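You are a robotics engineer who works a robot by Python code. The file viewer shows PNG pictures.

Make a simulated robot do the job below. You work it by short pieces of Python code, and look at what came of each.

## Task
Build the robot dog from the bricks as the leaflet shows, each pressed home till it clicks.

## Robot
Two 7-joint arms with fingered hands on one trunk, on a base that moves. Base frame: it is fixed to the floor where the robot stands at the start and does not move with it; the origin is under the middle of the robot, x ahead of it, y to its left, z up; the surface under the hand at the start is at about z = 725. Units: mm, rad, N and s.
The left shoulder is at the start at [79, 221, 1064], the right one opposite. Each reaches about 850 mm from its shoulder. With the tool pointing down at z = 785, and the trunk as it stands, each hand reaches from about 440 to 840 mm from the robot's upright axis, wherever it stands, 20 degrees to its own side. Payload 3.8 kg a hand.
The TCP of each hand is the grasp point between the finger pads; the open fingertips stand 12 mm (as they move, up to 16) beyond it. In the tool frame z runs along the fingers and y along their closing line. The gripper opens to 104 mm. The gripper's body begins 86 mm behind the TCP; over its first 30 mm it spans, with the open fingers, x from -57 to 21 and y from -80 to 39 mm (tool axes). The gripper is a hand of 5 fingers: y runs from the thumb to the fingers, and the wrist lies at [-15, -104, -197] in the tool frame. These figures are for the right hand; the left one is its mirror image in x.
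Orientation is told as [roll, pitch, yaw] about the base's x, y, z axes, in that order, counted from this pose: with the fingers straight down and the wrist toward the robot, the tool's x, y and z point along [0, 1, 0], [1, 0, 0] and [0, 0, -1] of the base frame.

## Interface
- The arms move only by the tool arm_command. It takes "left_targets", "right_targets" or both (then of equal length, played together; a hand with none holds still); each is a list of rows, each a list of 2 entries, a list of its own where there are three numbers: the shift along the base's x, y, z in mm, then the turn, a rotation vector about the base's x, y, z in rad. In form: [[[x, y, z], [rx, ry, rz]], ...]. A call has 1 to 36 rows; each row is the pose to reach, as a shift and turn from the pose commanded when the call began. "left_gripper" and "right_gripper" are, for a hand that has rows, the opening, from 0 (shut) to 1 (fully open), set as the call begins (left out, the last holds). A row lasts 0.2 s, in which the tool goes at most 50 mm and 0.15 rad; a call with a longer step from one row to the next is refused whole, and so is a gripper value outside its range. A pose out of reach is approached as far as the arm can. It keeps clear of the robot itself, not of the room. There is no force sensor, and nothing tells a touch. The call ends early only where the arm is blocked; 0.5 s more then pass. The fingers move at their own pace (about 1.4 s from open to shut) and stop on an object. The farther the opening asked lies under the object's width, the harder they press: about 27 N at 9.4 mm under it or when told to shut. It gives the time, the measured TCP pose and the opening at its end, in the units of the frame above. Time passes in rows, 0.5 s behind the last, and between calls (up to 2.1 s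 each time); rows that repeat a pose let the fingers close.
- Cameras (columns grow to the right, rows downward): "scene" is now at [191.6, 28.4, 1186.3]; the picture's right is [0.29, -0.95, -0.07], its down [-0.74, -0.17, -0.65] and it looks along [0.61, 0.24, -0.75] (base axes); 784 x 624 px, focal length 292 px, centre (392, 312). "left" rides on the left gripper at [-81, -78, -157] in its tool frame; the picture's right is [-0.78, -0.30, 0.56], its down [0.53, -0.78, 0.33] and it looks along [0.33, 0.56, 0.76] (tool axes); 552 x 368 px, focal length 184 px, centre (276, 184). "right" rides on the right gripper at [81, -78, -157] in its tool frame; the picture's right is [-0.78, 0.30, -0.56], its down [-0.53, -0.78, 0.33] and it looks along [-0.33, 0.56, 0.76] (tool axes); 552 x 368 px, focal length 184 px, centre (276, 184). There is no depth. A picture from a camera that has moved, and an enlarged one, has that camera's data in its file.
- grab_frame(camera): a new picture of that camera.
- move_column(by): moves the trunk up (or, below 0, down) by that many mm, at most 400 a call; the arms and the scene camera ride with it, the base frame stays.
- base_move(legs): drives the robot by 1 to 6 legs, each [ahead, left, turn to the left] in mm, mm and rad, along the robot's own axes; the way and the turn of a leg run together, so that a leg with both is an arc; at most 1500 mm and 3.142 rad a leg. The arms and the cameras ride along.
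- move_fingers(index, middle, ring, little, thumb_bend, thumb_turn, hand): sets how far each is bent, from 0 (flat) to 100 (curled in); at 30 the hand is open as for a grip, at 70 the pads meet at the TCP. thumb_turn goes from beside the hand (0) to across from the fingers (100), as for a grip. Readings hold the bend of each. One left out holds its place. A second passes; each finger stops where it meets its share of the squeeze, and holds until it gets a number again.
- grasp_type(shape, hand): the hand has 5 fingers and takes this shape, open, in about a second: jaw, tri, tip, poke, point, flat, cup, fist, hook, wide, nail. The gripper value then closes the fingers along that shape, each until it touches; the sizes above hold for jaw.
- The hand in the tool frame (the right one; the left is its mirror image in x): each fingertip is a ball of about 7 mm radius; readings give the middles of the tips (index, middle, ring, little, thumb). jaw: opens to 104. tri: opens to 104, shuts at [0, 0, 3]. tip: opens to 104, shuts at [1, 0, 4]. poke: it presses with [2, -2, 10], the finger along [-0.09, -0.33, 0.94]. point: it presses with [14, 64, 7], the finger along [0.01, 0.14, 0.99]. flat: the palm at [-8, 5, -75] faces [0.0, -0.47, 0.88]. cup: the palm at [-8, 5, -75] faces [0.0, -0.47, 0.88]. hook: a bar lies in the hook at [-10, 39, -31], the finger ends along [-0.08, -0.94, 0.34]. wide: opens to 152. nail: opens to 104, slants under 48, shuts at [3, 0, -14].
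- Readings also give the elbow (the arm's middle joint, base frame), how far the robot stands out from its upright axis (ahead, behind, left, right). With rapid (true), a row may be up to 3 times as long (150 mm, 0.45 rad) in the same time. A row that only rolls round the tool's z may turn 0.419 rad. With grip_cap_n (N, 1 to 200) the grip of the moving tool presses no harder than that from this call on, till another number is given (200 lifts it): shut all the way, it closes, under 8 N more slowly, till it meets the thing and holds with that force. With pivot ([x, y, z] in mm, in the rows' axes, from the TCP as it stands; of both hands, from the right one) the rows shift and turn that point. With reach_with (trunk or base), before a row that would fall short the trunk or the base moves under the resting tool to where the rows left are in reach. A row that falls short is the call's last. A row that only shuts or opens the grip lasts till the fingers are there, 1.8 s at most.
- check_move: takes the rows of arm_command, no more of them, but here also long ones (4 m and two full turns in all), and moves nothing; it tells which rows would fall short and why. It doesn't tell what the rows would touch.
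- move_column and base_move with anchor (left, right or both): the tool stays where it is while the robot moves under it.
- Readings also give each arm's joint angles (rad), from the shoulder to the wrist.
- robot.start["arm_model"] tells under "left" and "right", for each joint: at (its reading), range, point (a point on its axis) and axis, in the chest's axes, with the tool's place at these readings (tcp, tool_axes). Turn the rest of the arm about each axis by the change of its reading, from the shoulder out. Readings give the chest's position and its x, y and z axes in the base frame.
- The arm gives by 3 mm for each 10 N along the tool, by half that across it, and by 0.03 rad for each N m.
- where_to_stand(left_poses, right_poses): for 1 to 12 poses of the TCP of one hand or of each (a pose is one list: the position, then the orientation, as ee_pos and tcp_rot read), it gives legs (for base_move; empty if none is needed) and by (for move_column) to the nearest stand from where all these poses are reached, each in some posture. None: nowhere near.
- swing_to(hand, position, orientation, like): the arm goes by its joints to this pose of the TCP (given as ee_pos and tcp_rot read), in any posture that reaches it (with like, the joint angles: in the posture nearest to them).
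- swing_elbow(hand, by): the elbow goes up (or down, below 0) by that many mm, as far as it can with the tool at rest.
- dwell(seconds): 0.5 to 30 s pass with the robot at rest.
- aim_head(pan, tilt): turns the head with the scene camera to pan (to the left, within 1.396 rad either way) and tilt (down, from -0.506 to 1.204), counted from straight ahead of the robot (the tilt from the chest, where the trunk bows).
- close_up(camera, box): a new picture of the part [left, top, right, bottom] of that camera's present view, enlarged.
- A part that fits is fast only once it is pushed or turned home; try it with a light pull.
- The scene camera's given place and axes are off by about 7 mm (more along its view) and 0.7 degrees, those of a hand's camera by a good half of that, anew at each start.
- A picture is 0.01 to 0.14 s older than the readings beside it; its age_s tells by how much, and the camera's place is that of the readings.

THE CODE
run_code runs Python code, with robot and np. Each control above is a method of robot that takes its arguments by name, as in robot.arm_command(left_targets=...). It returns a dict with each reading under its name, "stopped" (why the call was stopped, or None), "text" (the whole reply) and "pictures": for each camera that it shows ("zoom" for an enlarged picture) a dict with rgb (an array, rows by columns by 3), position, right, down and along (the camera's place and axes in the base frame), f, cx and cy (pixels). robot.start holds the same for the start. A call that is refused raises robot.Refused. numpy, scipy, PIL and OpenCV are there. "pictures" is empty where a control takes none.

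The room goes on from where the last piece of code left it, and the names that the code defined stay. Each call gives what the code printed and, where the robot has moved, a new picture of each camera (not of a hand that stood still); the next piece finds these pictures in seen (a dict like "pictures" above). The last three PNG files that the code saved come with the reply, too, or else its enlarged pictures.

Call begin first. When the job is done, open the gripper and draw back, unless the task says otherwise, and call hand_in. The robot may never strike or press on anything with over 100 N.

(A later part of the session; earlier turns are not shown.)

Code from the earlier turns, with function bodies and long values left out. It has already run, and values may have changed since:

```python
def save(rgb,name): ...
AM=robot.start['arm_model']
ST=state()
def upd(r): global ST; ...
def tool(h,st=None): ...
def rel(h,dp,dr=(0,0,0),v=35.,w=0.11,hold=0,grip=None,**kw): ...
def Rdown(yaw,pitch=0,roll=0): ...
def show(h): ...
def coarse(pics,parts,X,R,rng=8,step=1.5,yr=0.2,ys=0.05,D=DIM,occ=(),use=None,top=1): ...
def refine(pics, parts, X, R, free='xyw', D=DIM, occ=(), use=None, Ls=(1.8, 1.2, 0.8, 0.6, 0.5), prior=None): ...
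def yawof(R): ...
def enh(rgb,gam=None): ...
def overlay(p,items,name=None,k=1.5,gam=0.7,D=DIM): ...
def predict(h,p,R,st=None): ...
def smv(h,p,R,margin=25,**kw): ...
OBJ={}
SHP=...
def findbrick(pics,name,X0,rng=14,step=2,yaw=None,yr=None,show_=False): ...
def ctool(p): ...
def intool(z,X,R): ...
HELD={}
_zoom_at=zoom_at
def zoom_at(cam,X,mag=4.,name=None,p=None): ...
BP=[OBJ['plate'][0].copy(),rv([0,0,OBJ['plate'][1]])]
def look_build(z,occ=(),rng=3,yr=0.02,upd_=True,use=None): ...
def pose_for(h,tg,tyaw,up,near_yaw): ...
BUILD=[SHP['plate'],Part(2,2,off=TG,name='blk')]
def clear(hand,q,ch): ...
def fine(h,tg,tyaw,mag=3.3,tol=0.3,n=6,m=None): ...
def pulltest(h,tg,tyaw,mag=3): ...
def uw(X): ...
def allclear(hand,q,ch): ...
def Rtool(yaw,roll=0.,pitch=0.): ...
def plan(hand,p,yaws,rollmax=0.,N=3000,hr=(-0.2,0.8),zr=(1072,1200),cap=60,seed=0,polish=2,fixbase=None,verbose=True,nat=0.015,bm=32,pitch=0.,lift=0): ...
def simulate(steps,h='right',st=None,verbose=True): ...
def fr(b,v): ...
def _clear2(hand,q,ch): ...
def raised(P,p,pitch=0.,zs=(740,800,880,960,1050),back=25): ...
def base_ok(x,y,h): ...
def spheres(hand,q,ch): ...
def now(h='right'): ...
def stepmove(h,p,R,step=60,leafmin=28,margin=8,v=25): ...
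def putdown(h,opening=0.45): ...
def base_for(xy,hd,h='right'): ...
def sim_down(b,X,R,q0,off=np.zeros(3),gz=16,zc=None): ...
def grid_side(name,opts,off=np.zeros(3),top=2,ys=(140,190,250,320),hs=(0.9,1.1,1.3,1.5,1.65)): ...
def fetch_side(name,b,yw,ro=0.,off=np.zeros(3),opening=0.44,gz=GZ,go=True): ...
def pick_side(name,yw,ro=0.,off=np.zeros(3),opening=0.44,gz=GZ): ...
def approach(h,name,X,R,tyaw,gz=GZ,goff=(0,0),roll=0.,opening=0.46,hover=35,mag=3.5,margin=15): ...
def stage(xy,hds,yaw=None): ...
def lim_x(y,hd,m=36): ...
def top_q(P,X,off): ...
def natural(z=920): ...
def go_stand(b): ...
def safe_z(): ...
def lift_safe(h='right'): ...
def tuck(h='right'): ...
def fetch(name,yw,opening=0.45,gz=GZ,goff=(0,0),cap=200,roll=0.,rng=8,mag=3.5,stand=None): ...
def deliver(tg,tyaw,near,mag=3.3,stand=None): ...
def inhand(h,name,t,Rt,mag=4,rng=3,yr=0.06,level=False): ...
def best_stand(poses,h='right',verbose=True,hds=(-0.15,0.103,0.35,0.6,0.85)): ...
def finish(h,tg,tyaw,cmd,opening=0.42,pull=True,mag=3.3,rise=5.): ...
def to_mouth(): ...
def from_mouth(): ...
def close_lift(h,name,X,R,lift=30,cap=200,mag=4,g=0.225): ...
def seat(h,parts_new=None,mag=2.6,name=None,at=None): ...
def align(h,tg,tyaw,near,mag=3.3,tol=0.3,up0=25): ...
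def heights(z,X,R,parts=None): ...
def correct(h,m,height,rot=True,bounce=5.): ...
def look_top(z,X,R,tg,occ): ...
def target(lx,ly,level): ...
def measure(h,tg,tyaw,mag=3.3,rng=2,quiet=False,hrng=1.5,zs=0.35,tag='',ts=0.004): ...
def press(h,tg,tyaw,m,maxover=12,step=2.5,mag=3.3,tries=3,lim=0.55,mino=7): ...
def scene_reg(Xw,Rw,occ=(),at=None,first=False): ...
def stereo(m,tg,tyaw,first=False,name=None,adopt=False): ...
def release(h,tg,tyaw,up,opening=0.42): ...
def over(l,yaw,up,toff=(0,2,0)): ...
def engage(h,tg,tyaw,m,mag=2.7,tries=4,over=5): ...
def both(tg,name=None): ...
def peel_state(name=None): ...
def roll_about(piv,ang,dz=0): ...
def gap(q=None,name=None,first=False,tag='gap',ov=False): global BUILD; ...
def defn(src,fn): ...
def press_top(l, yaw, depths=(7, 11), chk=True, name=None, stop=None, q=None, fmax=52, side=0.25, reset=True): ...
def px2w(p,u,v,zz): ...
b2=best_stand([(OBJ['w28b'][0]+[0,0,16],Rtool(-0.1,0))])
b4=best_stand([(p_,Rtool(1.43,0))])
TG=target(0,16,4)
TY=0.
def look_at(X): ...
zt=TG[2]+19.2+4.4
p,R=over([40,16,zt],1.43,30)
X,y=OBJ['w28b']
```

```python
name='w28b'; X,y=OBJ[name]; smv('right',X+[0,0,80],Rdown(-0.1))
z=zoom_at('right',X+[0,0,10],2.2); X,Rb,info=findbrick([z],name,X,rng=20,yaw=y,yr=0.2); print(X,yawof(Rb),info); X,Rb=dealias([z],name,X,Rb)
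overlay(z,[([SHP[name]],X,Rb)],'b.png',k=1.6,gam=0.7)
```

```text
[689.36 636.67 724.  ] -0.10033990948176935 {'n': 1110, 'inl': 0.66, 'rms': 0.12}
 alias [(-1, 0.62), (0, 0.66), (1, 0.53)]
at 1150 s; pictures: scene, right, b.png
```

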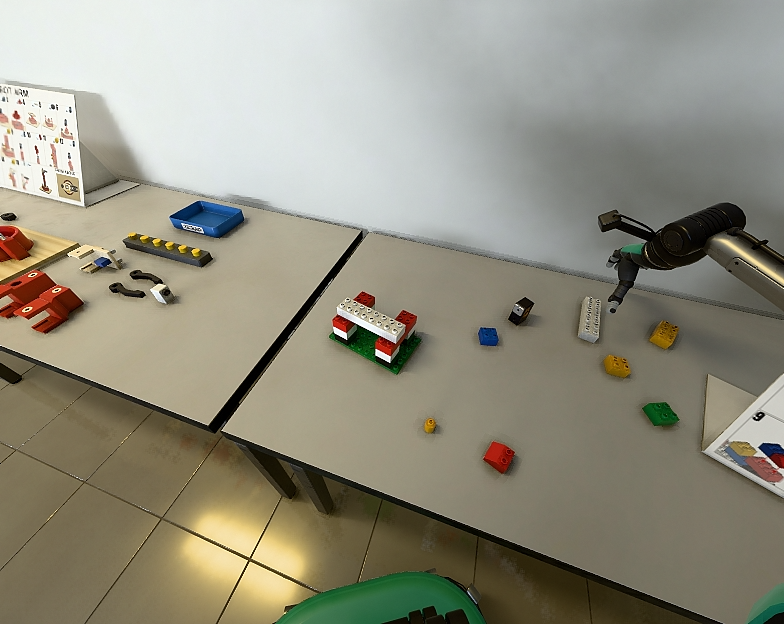

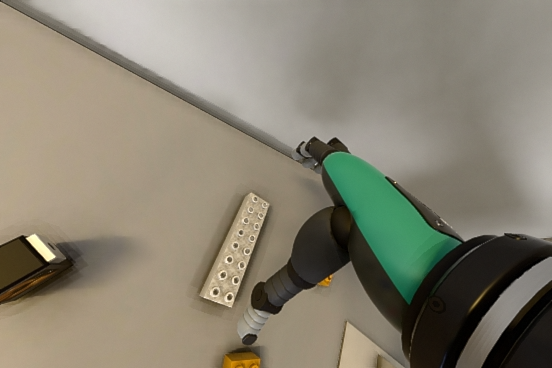

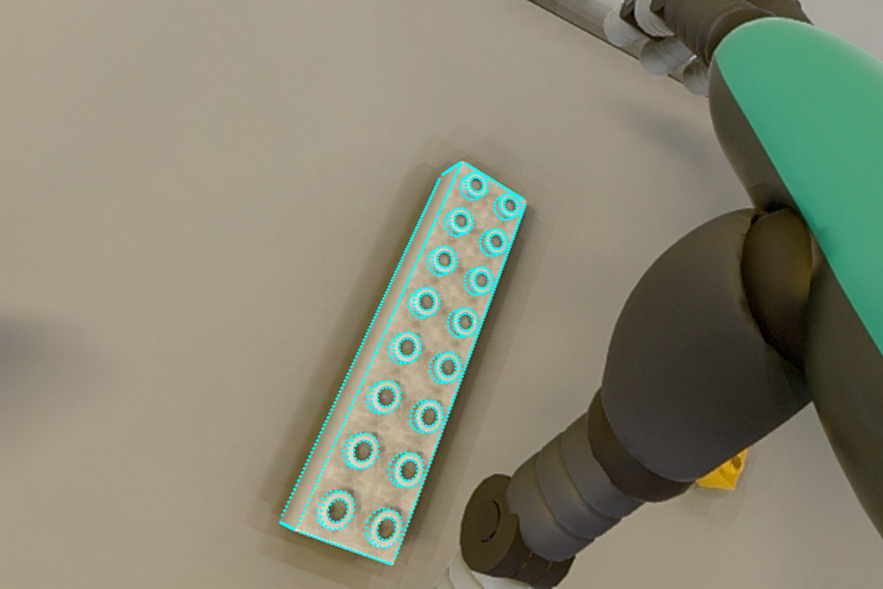

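```python
X,Rb=approach('right','w28b',X,Rb,-0.1,gz=10.5,goff=(0,2.5),opening=0.93,mag=1.7)
print(ST['right_fingertips']); show('right')
zs=_zoom_at('scene',X+[0,0,30],6); save(enh(zs['rgb'],0.8),'a.png')
z=zoom_at('right',X+[0,0,15],1.6); overlay(z,[([SHP['w28b']],X,Rb)],'b.png',k=1.6,gam=0.7)
```

```text
approach [689.15 636.76 723.65] -0.102 {'n': 955, 'inl': 0.58, 'rms': 0.14} [ 0.37 -0.89 -2.11] [ 0. -0.  0.]
[[5.5, 77.2, -11.1], [-11.1, 77.7, -9.5], [-27.4, 78.4, -12.3], [-44.1, 72.8, -33.6], [0.2, -78.5, -10.2]]
right [689.6, 638.2, 735.5] [0.001, -0.006, -0.104] w 142.3 q [0.48, 1.222, -0.311, 1.525, 0.731, -1.056, 0.922] elb [307.7, 451.2, 966.3]
at 1154 s; pictures: scene, right, a.png, b.png
```

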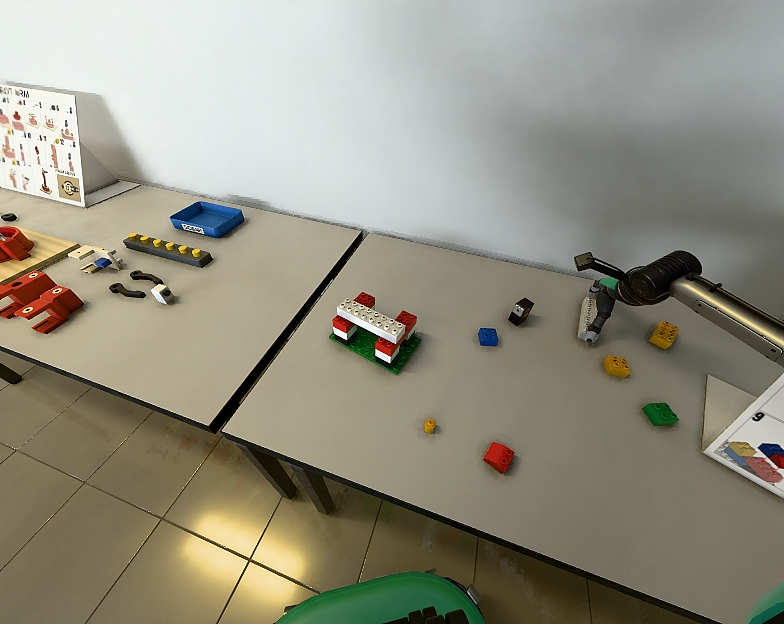

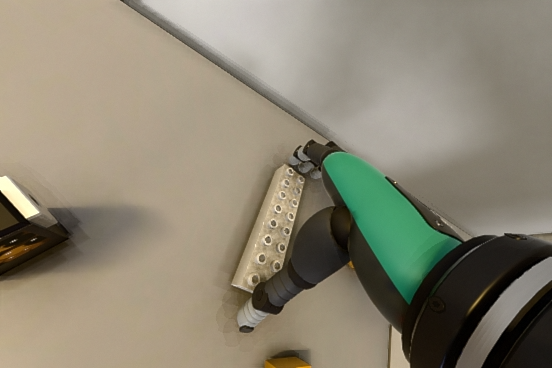

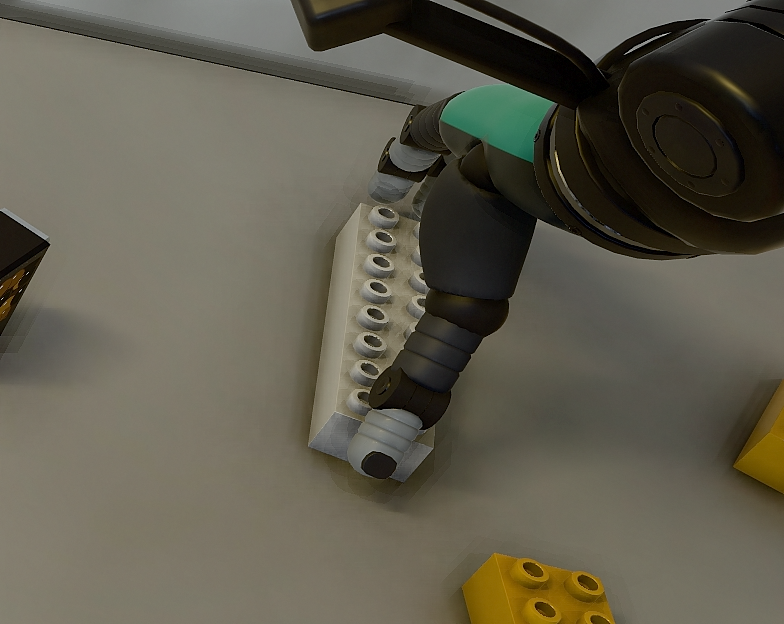

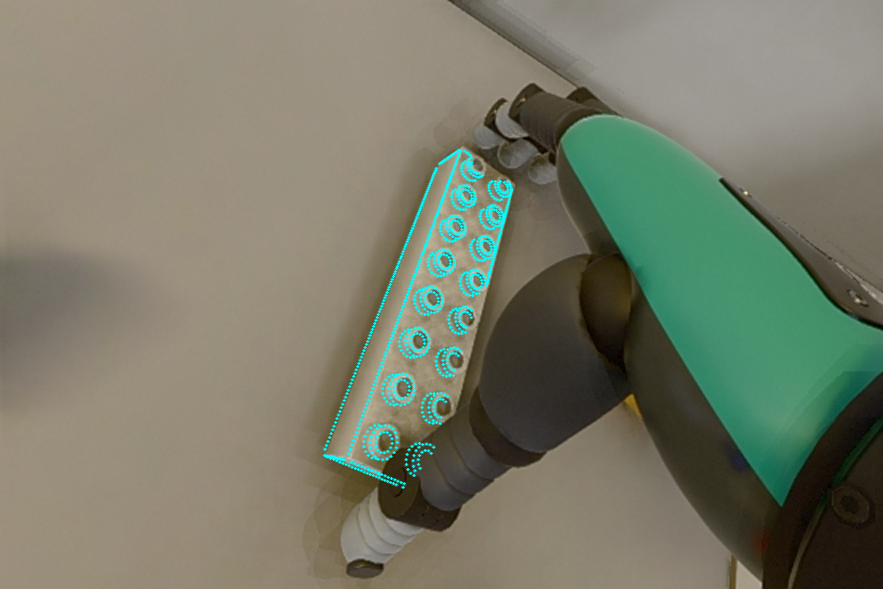

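```python
X,Rb,info=refine([z],[SHP['w28b']],*coarse([z],[SHP['w28b']],X,Rb,rng=3,step=1,yr=0.02,ys=0.02),'xyzw',prior=dict(z=0.4)); print(X,info,intool(z,X,Rb)[0])
close_lift('right','w28b',X,Rb,lift=12,mag=1.7,g=0.79)
zs=_zoom_at('scene',X+[0,0,30],6); save(enh(zs['rgb'],0.8),'b.png')
```

```text
[690.05 636.09 724.07] {'n': 944, 'inl': 0.51, 'rms': 0.15} [-2.89  0.74 11.92]
 in hand [-2.37  4.   10.84] tilt/yaw world [   0.    2. -109.] {'n': 890, 'inl': 0.47, 'rms': 0.16} w 129.9
 in hand [-2.31  1.9  10.86] tilt/yaw world [ -3.   0. -96.] {'n': 898, 'inl': 0.52, 'rms': 0.16} w 127.8
[6.2, 70.0, -4.6] [-11.2, 70.2, -4.1] [0.2, -67.8, -2.9]
at 1157 s; pictures: scene, right, a.png, b.png
```

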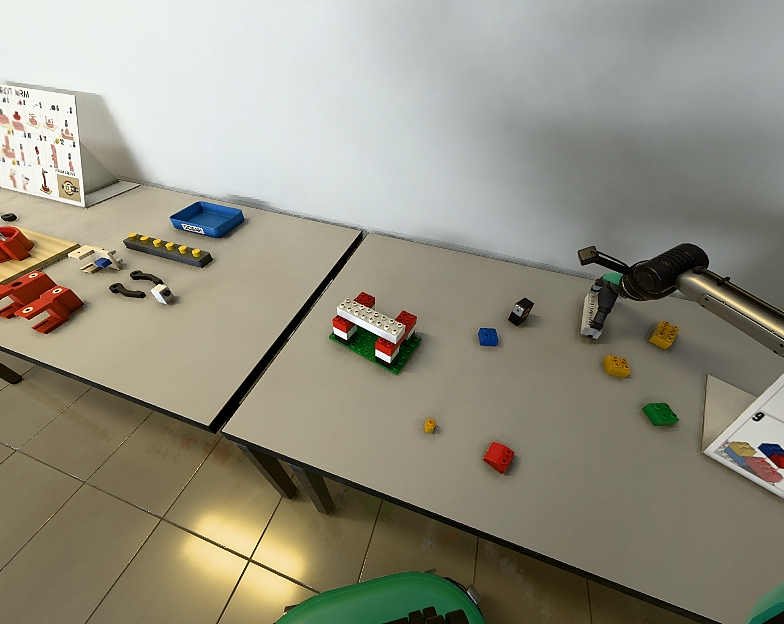

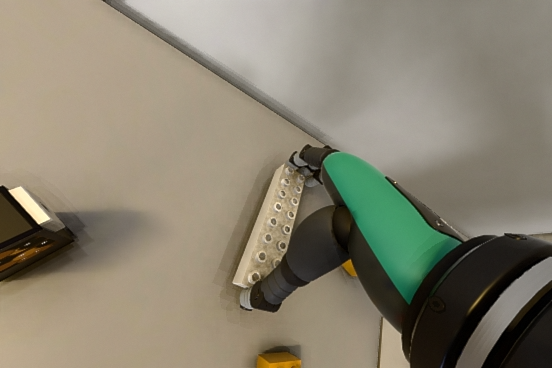

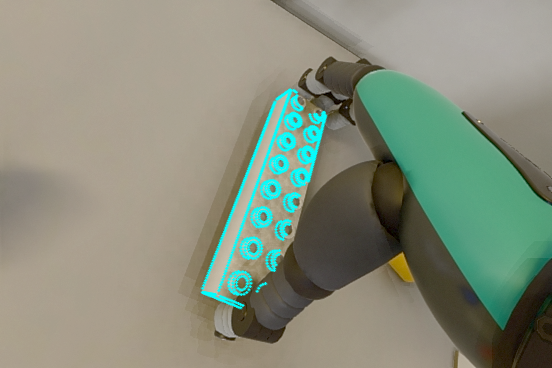

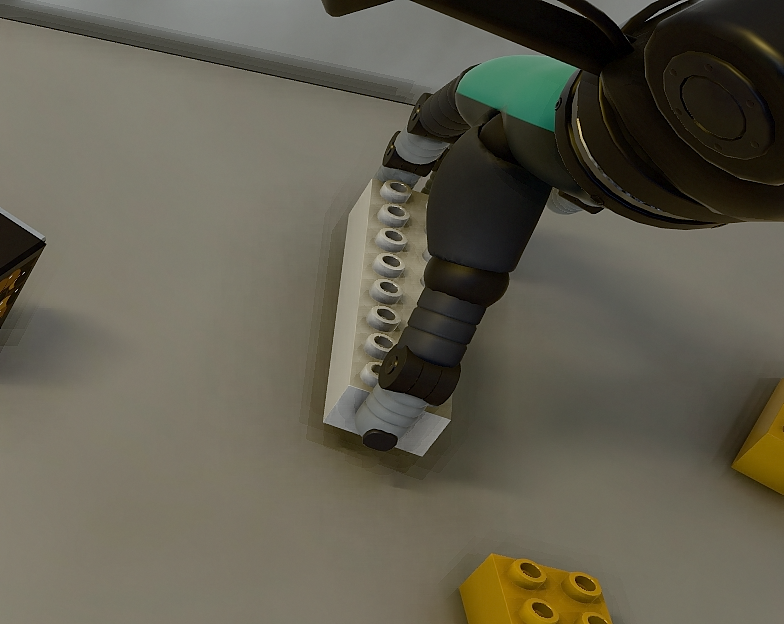

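```python
defn('''
def refit(mag=1.7,name='a.png',rng=3):
    nm,t,Rt=HELD['right']; q=[SHP[nm]]; p=grab('right'); tp,tR=ctool(p); z=zoom_at('right',tp+tR@t,mag,p=p); tp,tR=ctool(z); best=None
    for a in (0,-0.025,0.025):
        X,R=coarse([z],q,tp+tR@t,tR@rv([a,0,0])@Rt,rng=rng,step=0.75,yr=0.04,ys=0.02)
        X,R,i=refine([z],q,X,R,'xyzrpw',prior=dict(z=1.5),Ls=(2,1.5,1,.7,.5))
        if best is None or i['inl']>best[2]['inl']: best=(X,R,i)
    X,R,i=best; t,Rt=intool(z,X,R); HELD['right']=(nm,t,Rt); print('refit',t,np.round(Rot.from_matrix(R).as_euler('xyz')*1000),i,ST['right_width'],ST['right_fingertips'])
    if name: overlay(z,[(q,X,R)],name,k=1.8,gam=0.7)
''','rf')
refit()
rel('right',[0,0,15],v=6,hold=2); upd(robot.dwell(seconds=2)); refit()
```

```text
refit [-2.6   1.49 10.38] [ -37.    7. -100.] {'n': 906, 'inl': 0.58, 'rms': 0.13} 127.8 [[6.2, 70.0, -4.6], [-11.2, 70.2, -4.1], [-26.6, 67.8, -5.1], [-43.3, 64.8, -24.0], [0.2, -67.8, -2.9]]
refit [-3.34  1.68 11.17] [-36.   2. -93.] {'n': 895, 'inl': 0.63, 'rms': 0.13} 127.6 [[5.5, 69.4, -4.9], [-11.2, 70.2, -4.1], [-26.6, 67.8, -5.1], [-43.3, 64.8, -24.0], [0.9, -67.4, -4.2]]
at 1160 s; pictures: scene, right, a.png
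```

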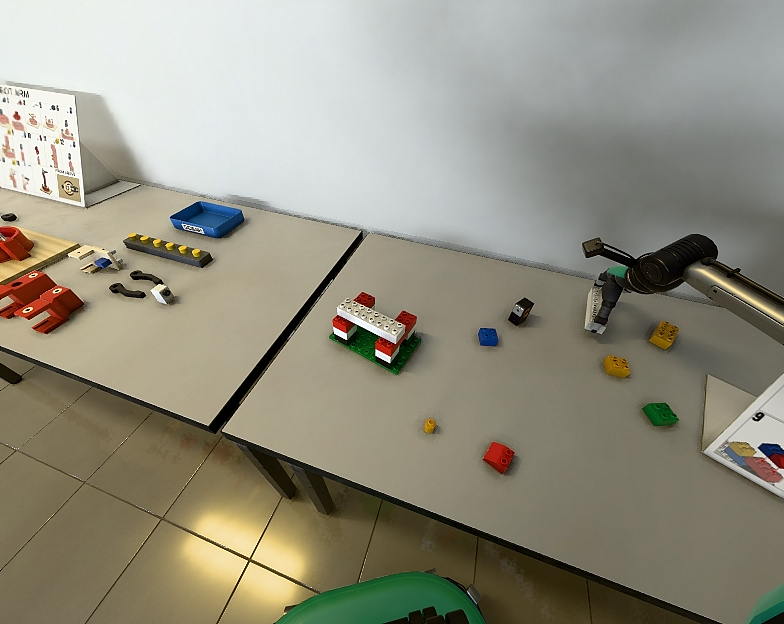

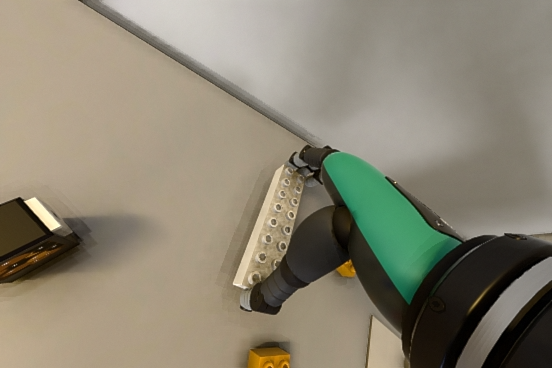

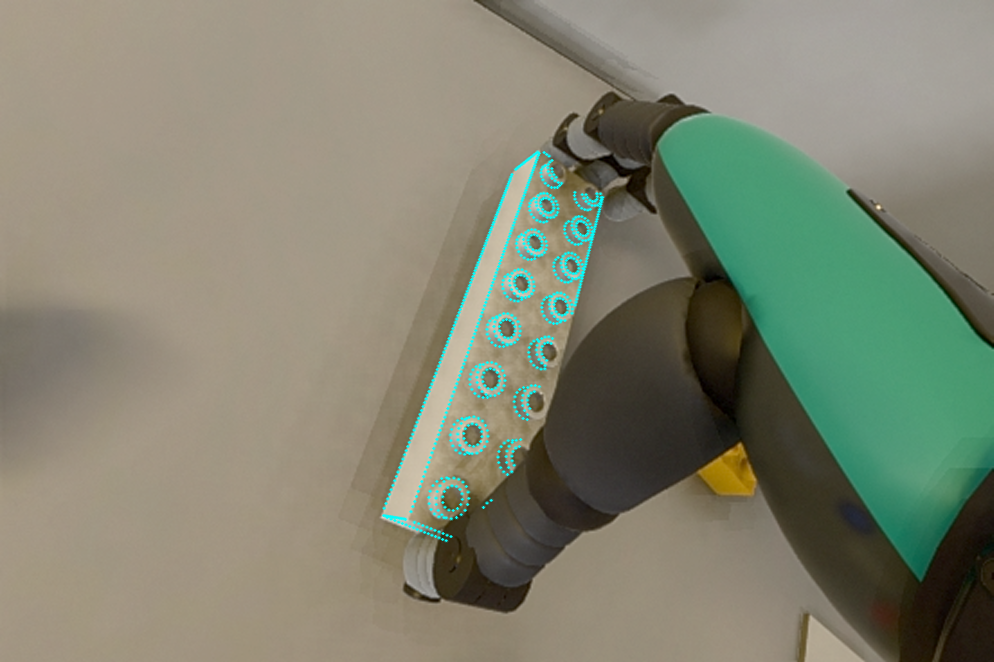

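```python
TG=target(0,-16,4); TY=0.; ZOFF=0
lift_safe(); refit(name=None); tuck(); go_stand(b4)
p_,Rg=pose_for('right',TG,TY,50,1.43); smv('right',[p_[0],p_[1],max(p_[2],safe_z())],Rg)
refit(name=None)
nm,t,Rt=HELD['right']; z=zoom_at('right',BP[0]+[0,0,50],1.9); tp,tR=ctool(z); X,R,it=look_build(z,[([SHP[nm]],tp+tR@t,tR@Rt)],rng=12,yr=0.06); print(X,yawof(R),it); overlay(z,[(BUILD,X,R)],'a.png',k=1.6,gam=0.7); show('right')
```

```text
refit [-3.42  1.49 11.03] [-41.   4. -94.] {'n': 894, 'inl': 0.64, 'rms': 0.13} 127.5 [[5.5, 69.4, -4.9], [-11.2, 70.2, -4.1], [-26.6, 67.8, -5.1], [-43.3, 64.8, -24.0], [0.9, -67.4, -4.2]]
base [-218.2  1092.7     0.35] {'base': (40, ''), 'rbuild': (43, 'fing'), 'rtable': (106, 'elbow'), 'rleaf': (151, 'elbow')}
refit [-3.23  0.71 10.31] [ -32.   16. 1434.] {'n': 908, 'inl': 0.59, 'rms': 0.12} 127.7 [[6.3, 69.6, -4.5], [-9.5, 70.3, -4.1], [-26.6, 67.8, -5.1], [-43.3, 64.8, -24.0], [-0.3, -69.2, -4.3]]
[ 433.73 1042.55  724.28] 1.4343633221209173 {'n': 3884, 'inl': 0.46, 'rms': 0.16}
right [447.3, 1038.7, 881.4] [0.041, -0.005, 1.426] w 127.7 q [1.192, 0.778, -0.497, 1.332, 1.473, -1.571, -0.768] elb [178.6, 794.3, 958.1]
at 1173 s; pictures: scene, right, left, a.png
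```

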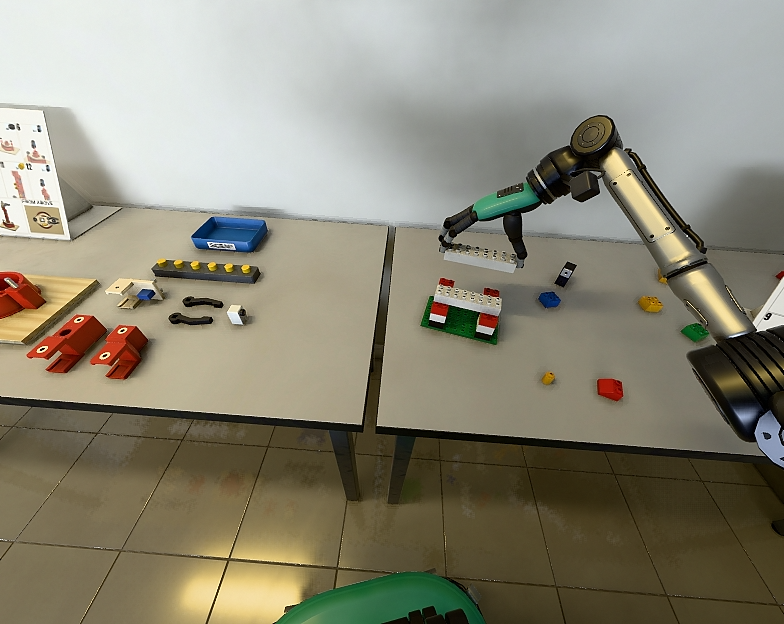

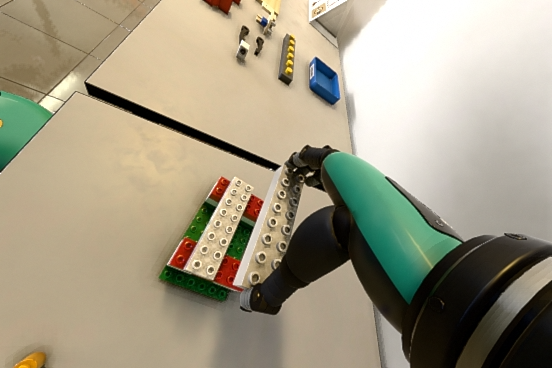

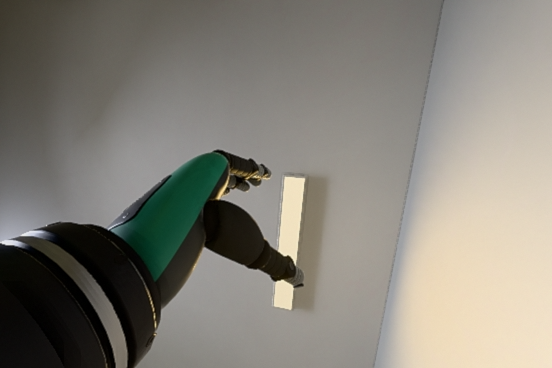

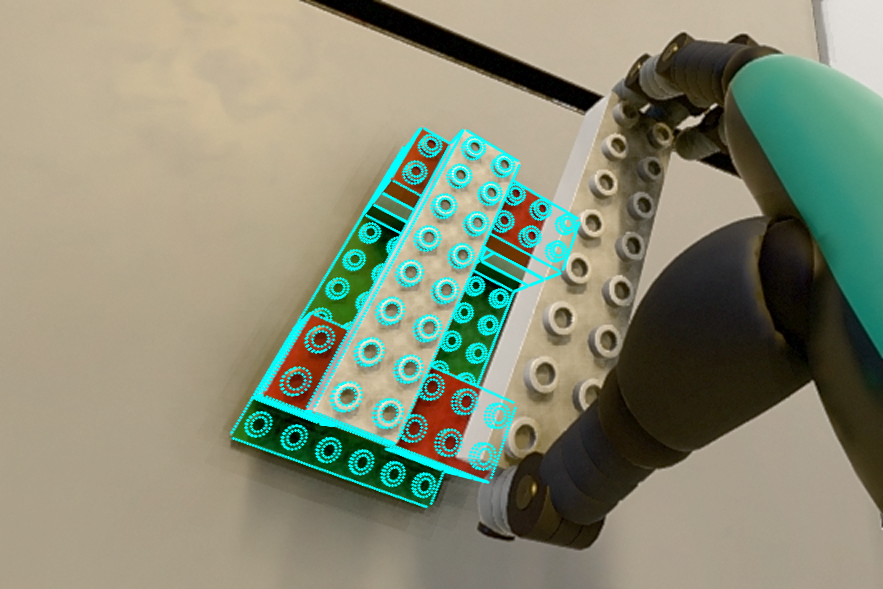

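```python
defn('''
def measure2(tg,tyaw,mag=1.9,first=False,name=None,name2=None,multi=True,rng=2,quiet=False):
    nm,t,Rt=HELD['right']; q=[SHP[nm]]; rnd=q[0].kind=='round'
    p=grab('right'); tp,tR=ctool(p); z=zoom_at('right',tp+tR@(t+[ZOFF,0,0]),mag,p=p); tp,tR=ctool(z)
    Xb,Rb=tp+tR@t,tR@Rt
    X,R,it=look_build(z,[(q,Xb,Rb)],rng=rng+1); X,R,i2=look_top(z,X,R,tg,[(q,Xb,Rb)])
    z2,info=scene_reg(X,R,[(q,Xb,Rb)],at=Xb-[0,0,12],first=first); best=None; occ=[(BUILD,X,R)]
    for a in ((0,-0.03,0.03) if multi and not rnd else (0,)):
        R0=Rb@rv([a,0,0]); X0=Xb+Rb@[0,0,14]-R0@[0,0,14]
        X1,R1=coarse([z,z2],q,X0,R0,rng=rng,step=0.75,yr=0 if rnd else 0.02,ys=0.02,occ=occ)
        X1,R1,ib=refine([z,z2],q,X1,R1,'xyzrp' if rnd else 'xyzrpw',prior=dict(r=0.03,p=0.03),Ls=(2,1.5,1,.7,.5,.5),occ=occ)
        if best is None or ib['inl']>best[2]['inl']: best=(X1,R1,ib)
    Xb,Rb,ib=best; HELD['right']=(nm,*intool(z,Xb,Rb))
    per=np.pi/2 if q[0].nx==q[0].ny and q[0].kind=='box' else (np.pi if q[0].kind=='box' else 2*np.pi)
    e=R.T@(Xb-X)-tg; Rrel=R.T@Rb; up=Rrel[:,2]; er=np.array([-up[1],up[0],0 if rnd else wrap(yawof(Rrel)-tyaw,per)])
    if not quiet: print(' m2',e,'mrad',np.round(er*1000),'inl',ib['inl'],it['inl'],info['inl'],'hand',np.round(HELD['right'][1],1))
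    if name: overlay(z2,[(q,Xb,Rb)],name,k=1.3,gam=0.7)
    if name2: overlay(z,[(q,Xb,Rb)],name2,k=1.8,gam=0.7)
    return dict(z=z,z2=z2,e=e,er=er,X=X,R=R,Xb=Xb,Rb=Rb,q=q,tp=tp,ib=ib,it=it)
''','m2')
p_,Rg=pose_for('right',TG+[0,-4,0],TY,35,1.43); smv('right',p_,Rg,v=12,margin=15)
m=measure2(TG,TY,first=True,name='a.png',name2='b.png',rng=3); print(ST['right_fingertips'])
```

```text
m2 [-1.05 -3.72 35.23] mrad [ 1. -1. -4.] inl 0.59 0.51 0.73 hand [-3.1  0.5 10. ]
[[6.3, 69.6, -4.5], [-9.5, 70.3, -4.1], [-26.6, 67.8, -5.1], [-43.3, 64.8, -24.0], [-0.3, -69.2, -4.3]]
at 1174 s; pictures: scene, right, a.png, b.png
```

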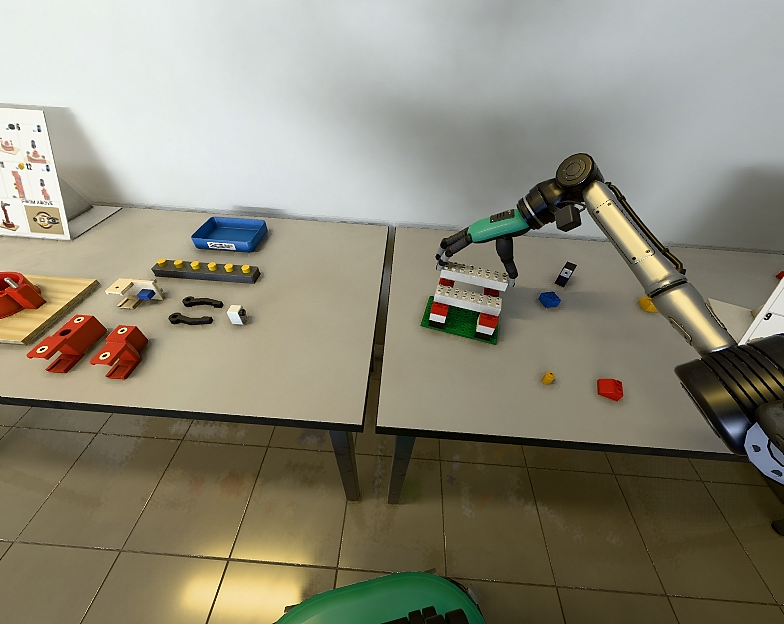

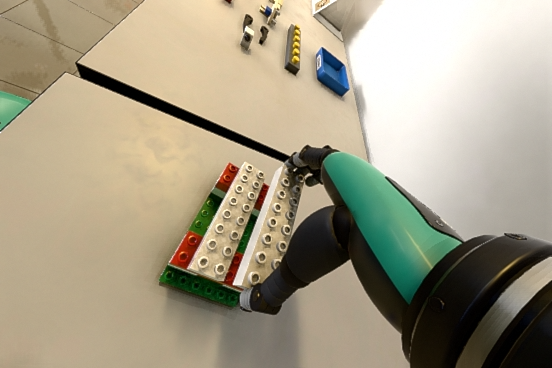

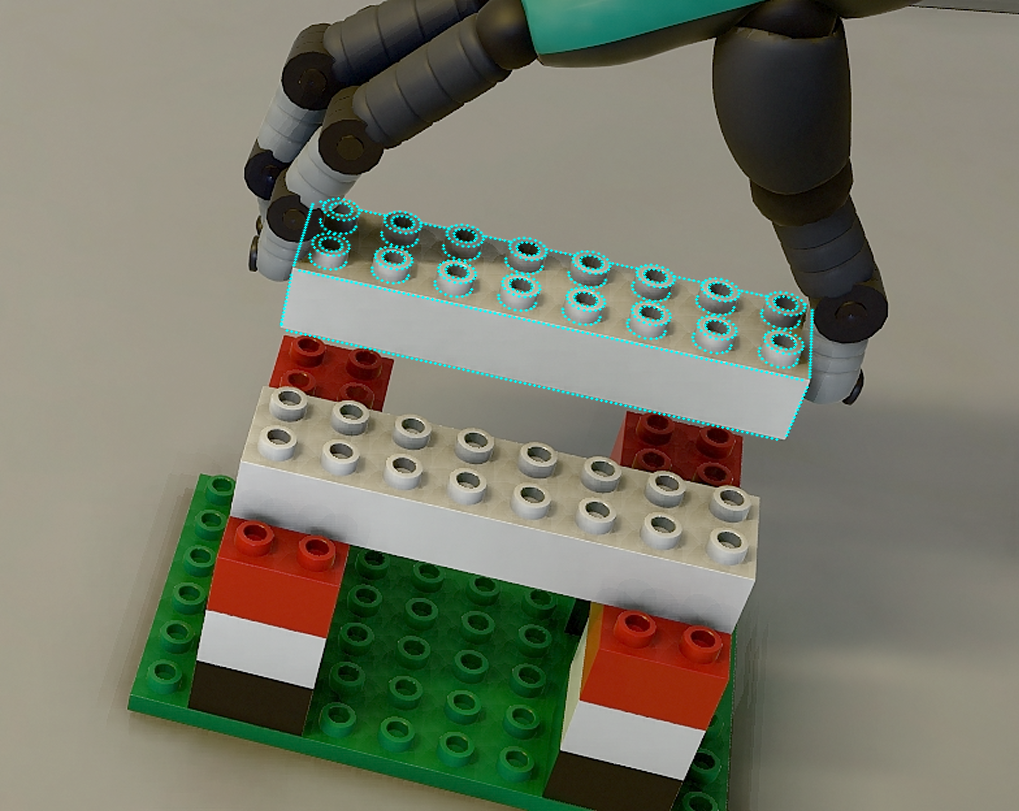

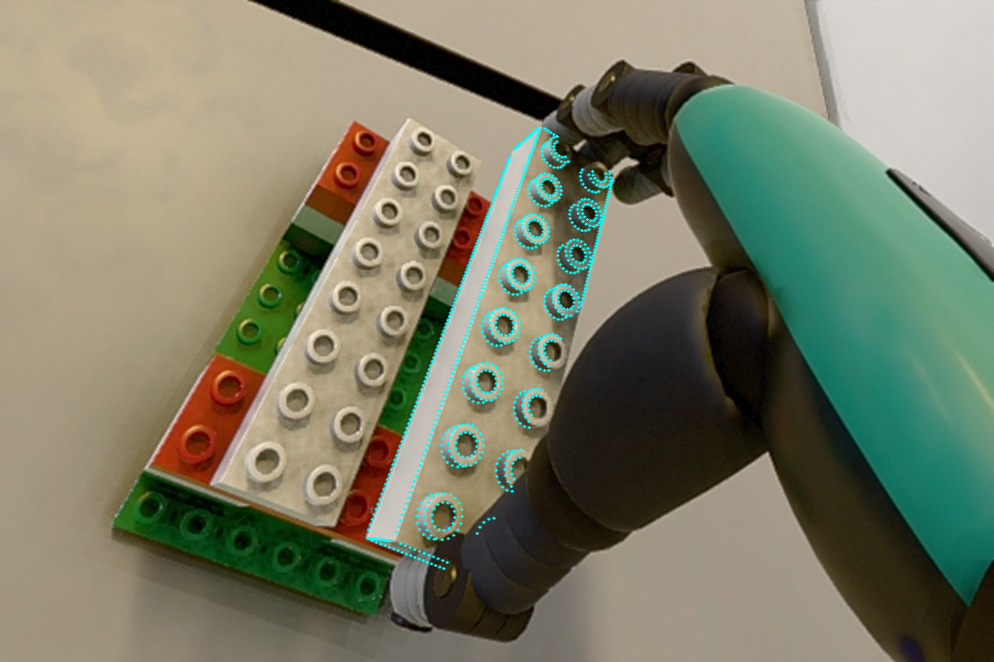

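```python
defn('''
def corr2(m,height,off=(0,0),bounce=3.,rot=True):
    m=dict(m); m['e']=m['e']-[off[0],off[1],0]; L=8*max(m['q'][0].nx,m['q'][0].ny)
    correct('right',m,height,rot=rot and np.abs(m['er']).max()*L>0.2,bounce=bounce)
''','c2')
corr2(m,14,(0,-2.5),bounce=10); m=measure2(TG,TY)
corr2(m,7,(0,-0.9)); m=measure2(TG,TY)
corr2(m,6,(0,-0.2)); m=measure2(TG,TY,name='a.png',name2='b.png')
```

```text
m2 [ 0.18 -1.93 14.  ] mrad [-1.  1.  0.] inl 0.66 0.55 0.72 hand [-2.9  0.5 10.1]
 m2 [ 0.19 -1.8   7.74] mrad [-2.  1.  0.] inl 0.73 0.57 0.72 hand [-2.8  0.5  9.9]
 m2 [-0.24 -0.08  5.57] mrad [ 1. -1.  1.] inl 0.73 0.58 0.71 hand [-2.8  0.5 10. ]
at 1179 s; pictures: scene, right, a.png, b.png
```

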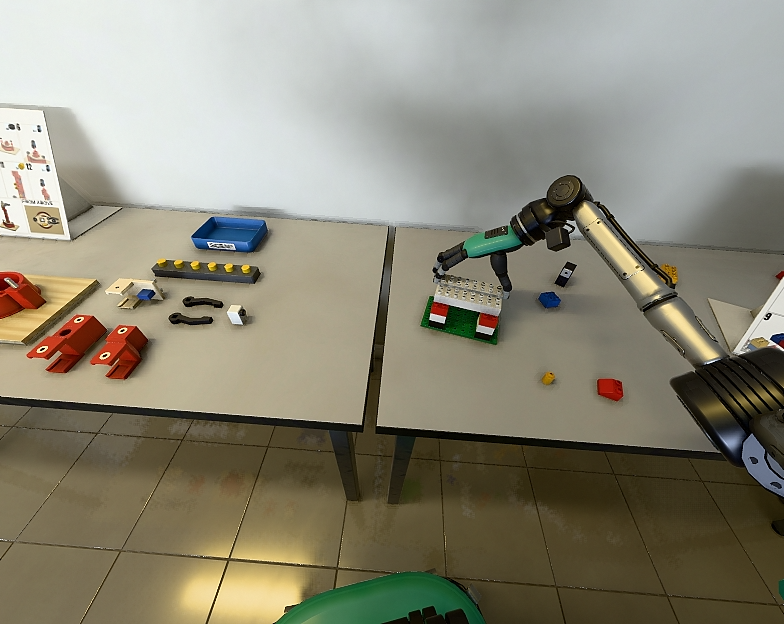

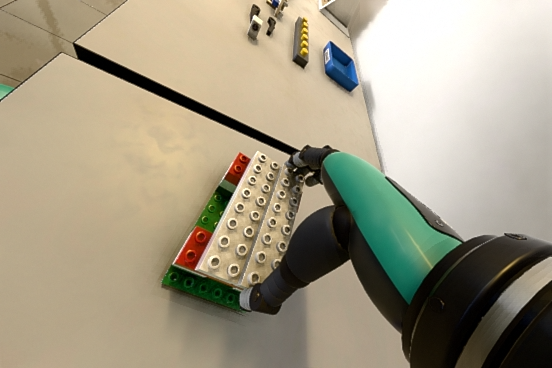

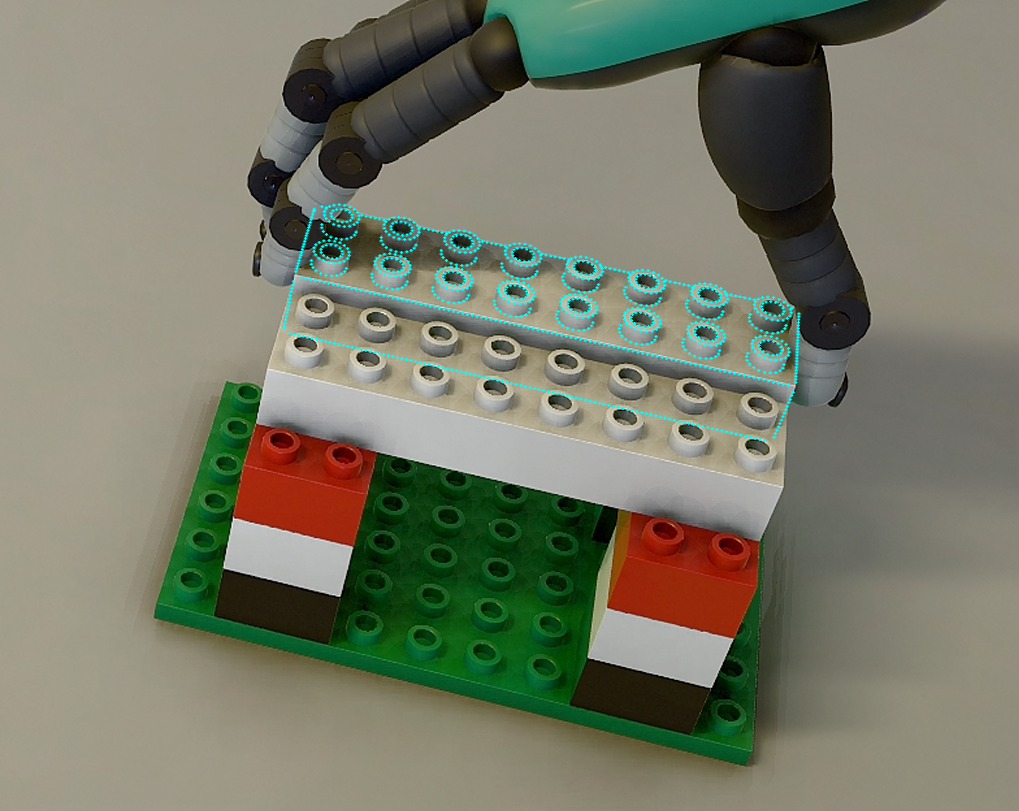

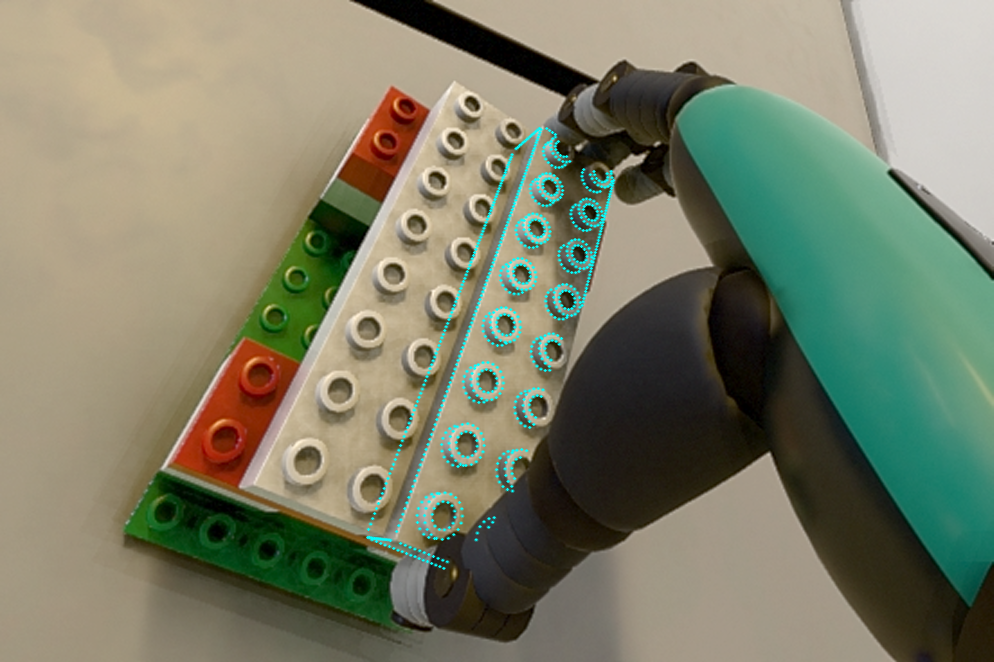

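```python
defn('''
def down2(m,tg,tyaw,mag=1.9,levels=(1.5,-2),name=None):
    cmd=m['e'][2]
    for lv in levels:
        rel('right',[0,0,lv-cmd],v=2.5,hold=1); cmd=lv
        print('cmd',cmd,end=''); m=measure2(tg,tyaw,mag,name=name)
    return m,cmd
''','dn2')
m,cmd=down2(m,TG,TY,name='a.png')
```

```text
cmd 1.5 m2 [0.01 0.04 3.33] mrad [-14.  -1.  -0.] inl 0.74 0.57 0.71 hand [-3.4  0.6  9.7]
cmd -2 m2 [0.06 0.02 3.16] mrad [-6. -2.  0.] inl 0.74 0.55 0.72 hand [-3.1  0.6  9.5]
at 1181 s; pictures: scene, a.png
```

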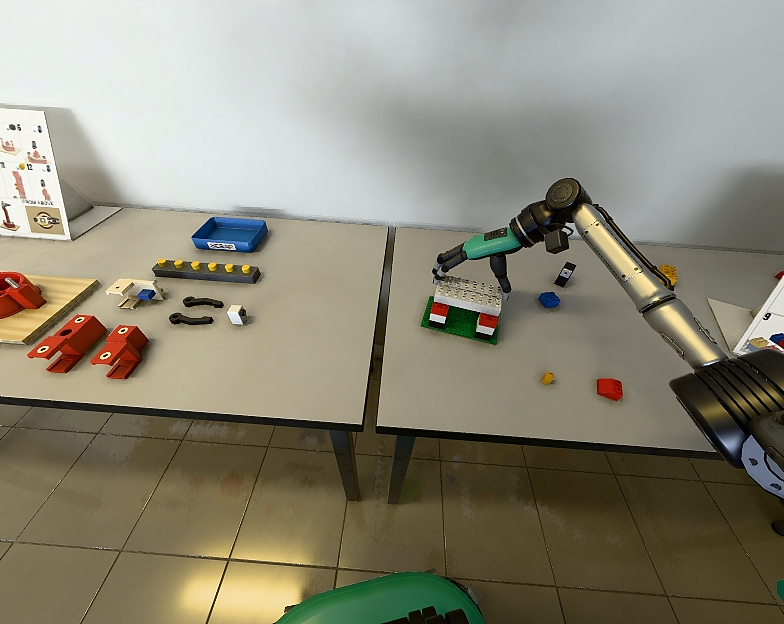

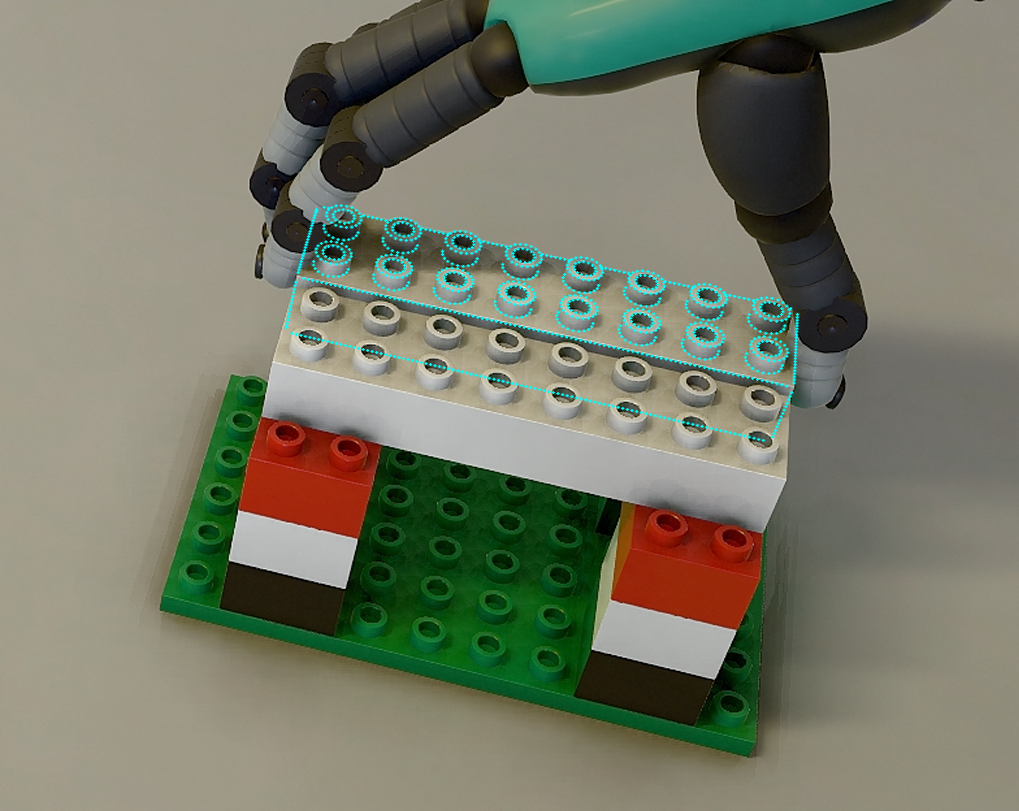

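```python
release('right',TG,TY,4.0,opening=0.96); rel('right',[0,0,35],v=15,hold=1); hh=gap()
upd(robot.grasp_type(shape='tri',hand='right')); rel('right',[0,0,0],grip=0.3); rel('right',[0,0,0],grip=0.07); print(ST['right_fingertips'])
zt=TG[2]+19.2+4.4
press_top([40,-16,zt+2],1.43,depths=(8,12,14),stop=[0],side=0.1)
press_top([-40,-16,zt+2],1.43,depths=(8,12,14),stop=[1],side=0.1)
press_top([40,-16,zt],1.43,depths=(12,),side=0.1)
rel('right',[0,0,45],v=20,hold=1); hh=gap(name='a.png'); hh=gap(BUILD[-2])
```

```text
gap w28b ends +x -x +y -y [3.2, 3.0, 3.1, 3.2] inl 0.76 build 0.72
[[7.7, 7.4, 3.5], [-8.9, 7.3, 3.3], [-24.8, -6.5, -56.1], [-36.1, -8.2, -63.2], [0.3, -6.4, 0.8]]
 press [ 40 -16] over 8 ~29 N tool y 1.1 tips [10.9, 3.8] [11.6, 4.3] gap w28b ends +x -x +y -y [0.3, 3.3, 1.8, 1.8] inl 0.64 build 0.72
 press [ 40 -16] over 12 ~42 N tool y 1.2 tips [10.1, 3.9] [11.0, 3.3] gap w28b ends +x -x +y -y [0.3, 3.3, 1.8, 1.8] inl 0.64 build 0.71
   slid [ 1.3  0.  -0.3] 0.51
 press [-40 -16] over 8 ~23 N tool y 0.9 tips [10.7, 4.1] [9.6, 4.0] gap w28b ends +x -x +y -y [0.4, 0.1, 0.1, 0.3] inl 0.63 build 0.72
 press [-40 -16] over 12 ~37 N tool y 0.6 tips [10.3, 4.0] [9.7, 3.8] gap w28b ends +x -x +y -y [0.4, -0.1, 0.1, 0.2] inl 0.65 build 0.72
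   slid [1.4 1.2 1.7] 0.63
 press [ 40 -16] over 12 ~46 N tool y 1.5 tips [9.8, 3.2] [10.5, 4.0] gap w28b ends +x -x +y -y [-0.0, -0.1, -0.1, -0.0] inl 0.62 build 0.72
   slid [ 0.6  0.4 -1. ] 0.63
gap w28b ends +x -x +y -y [0.0, -0.1, -0.1, -0.0] inl 0.73 build 0.73
gap w28a ends +x -x +y -y [0.1, 0.0, 0.0, 0.1] inl 0.73 build 0.75
at 1221 s; pictures: scene, right, a.png
```

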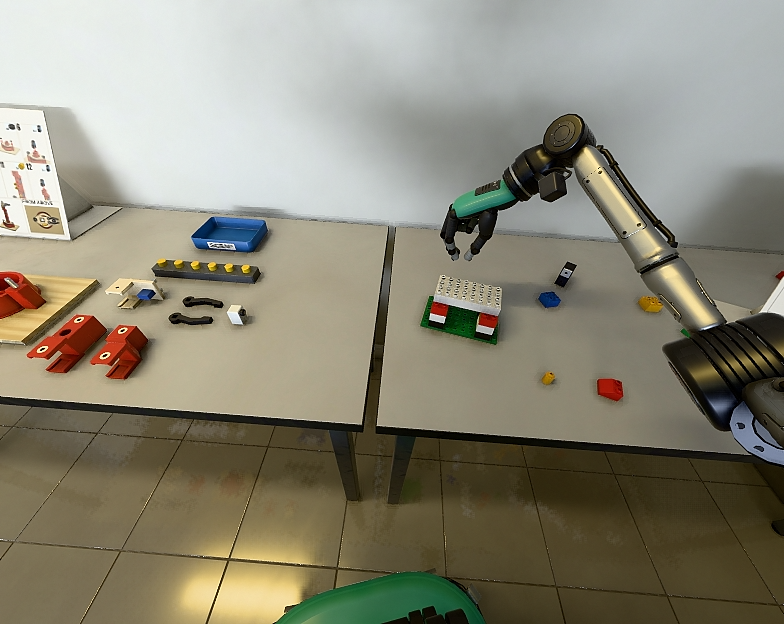

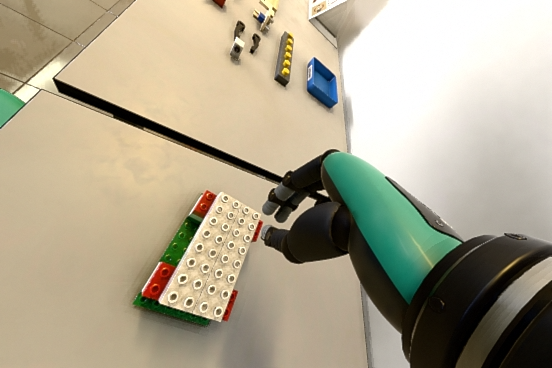

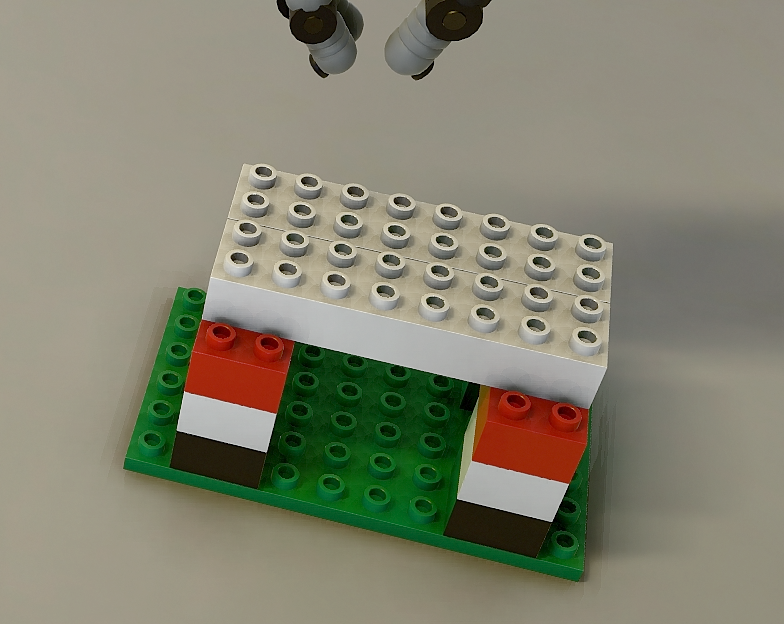

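```python
rel('right',[0,0,0],grip=0.45)
to_mouth(); show('right'); print(np.array(AM['right']['range']))
for nm,yws in (('blk24',(0.53,-1.04)),('blue23',(-0.1,1.47)),('red24',(0.26,-1.31)),('rr',(-0.3,-0.8))):
    for yw in yws:
        print(nm,end=' '); plan('right',OBJ[nm][0]+[0,0,17],[yw],zr=(1072,1073),hr=(-0.1,0.6),N=1500)
```

```text
base [-331.2   903.6     0.18] {'base': (54, ''), 'rbuild': (59, 'fing'), 'rtable': (116, 'fing'), 'laisle': (192, 'elbow')}
right [233.7, 617.8, 835.1] [-0.001, -0.002, -0.067] w 43.9 q [0.681, 1.607, -0.56, 2.128, 1.011, -1.03, 0.969] elb [-134.7, 417.1, 1074.0]
Traceback (most recent call last):
  File "code147", line 2, in <module>
    to_mouth(); show('right'); print(np.array(AM['right']['range']))
    ~~~~~~~~^^
  File "code93", line 18, in to_mouth
    show('right'); drive([MOUTH])
                   ~~~~~^^^^^^^^^
  File "code28", line 31, in drive
    if min(v[0] for v in w.values())<margin: raise Exception(f'drive clearance {w}')
                                             ^^^^^^^^^^^^^^^^^^^^^^^^^^^^^^^^^^^^^^^
Exception: drive clearance {'rside': (16, 'elbow'), 'rtable': (66, 'fing'), 'rleaf': (92, 'fing'), 'base': (213, '')}
at 1230 s; pictures: scene, right, left
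```

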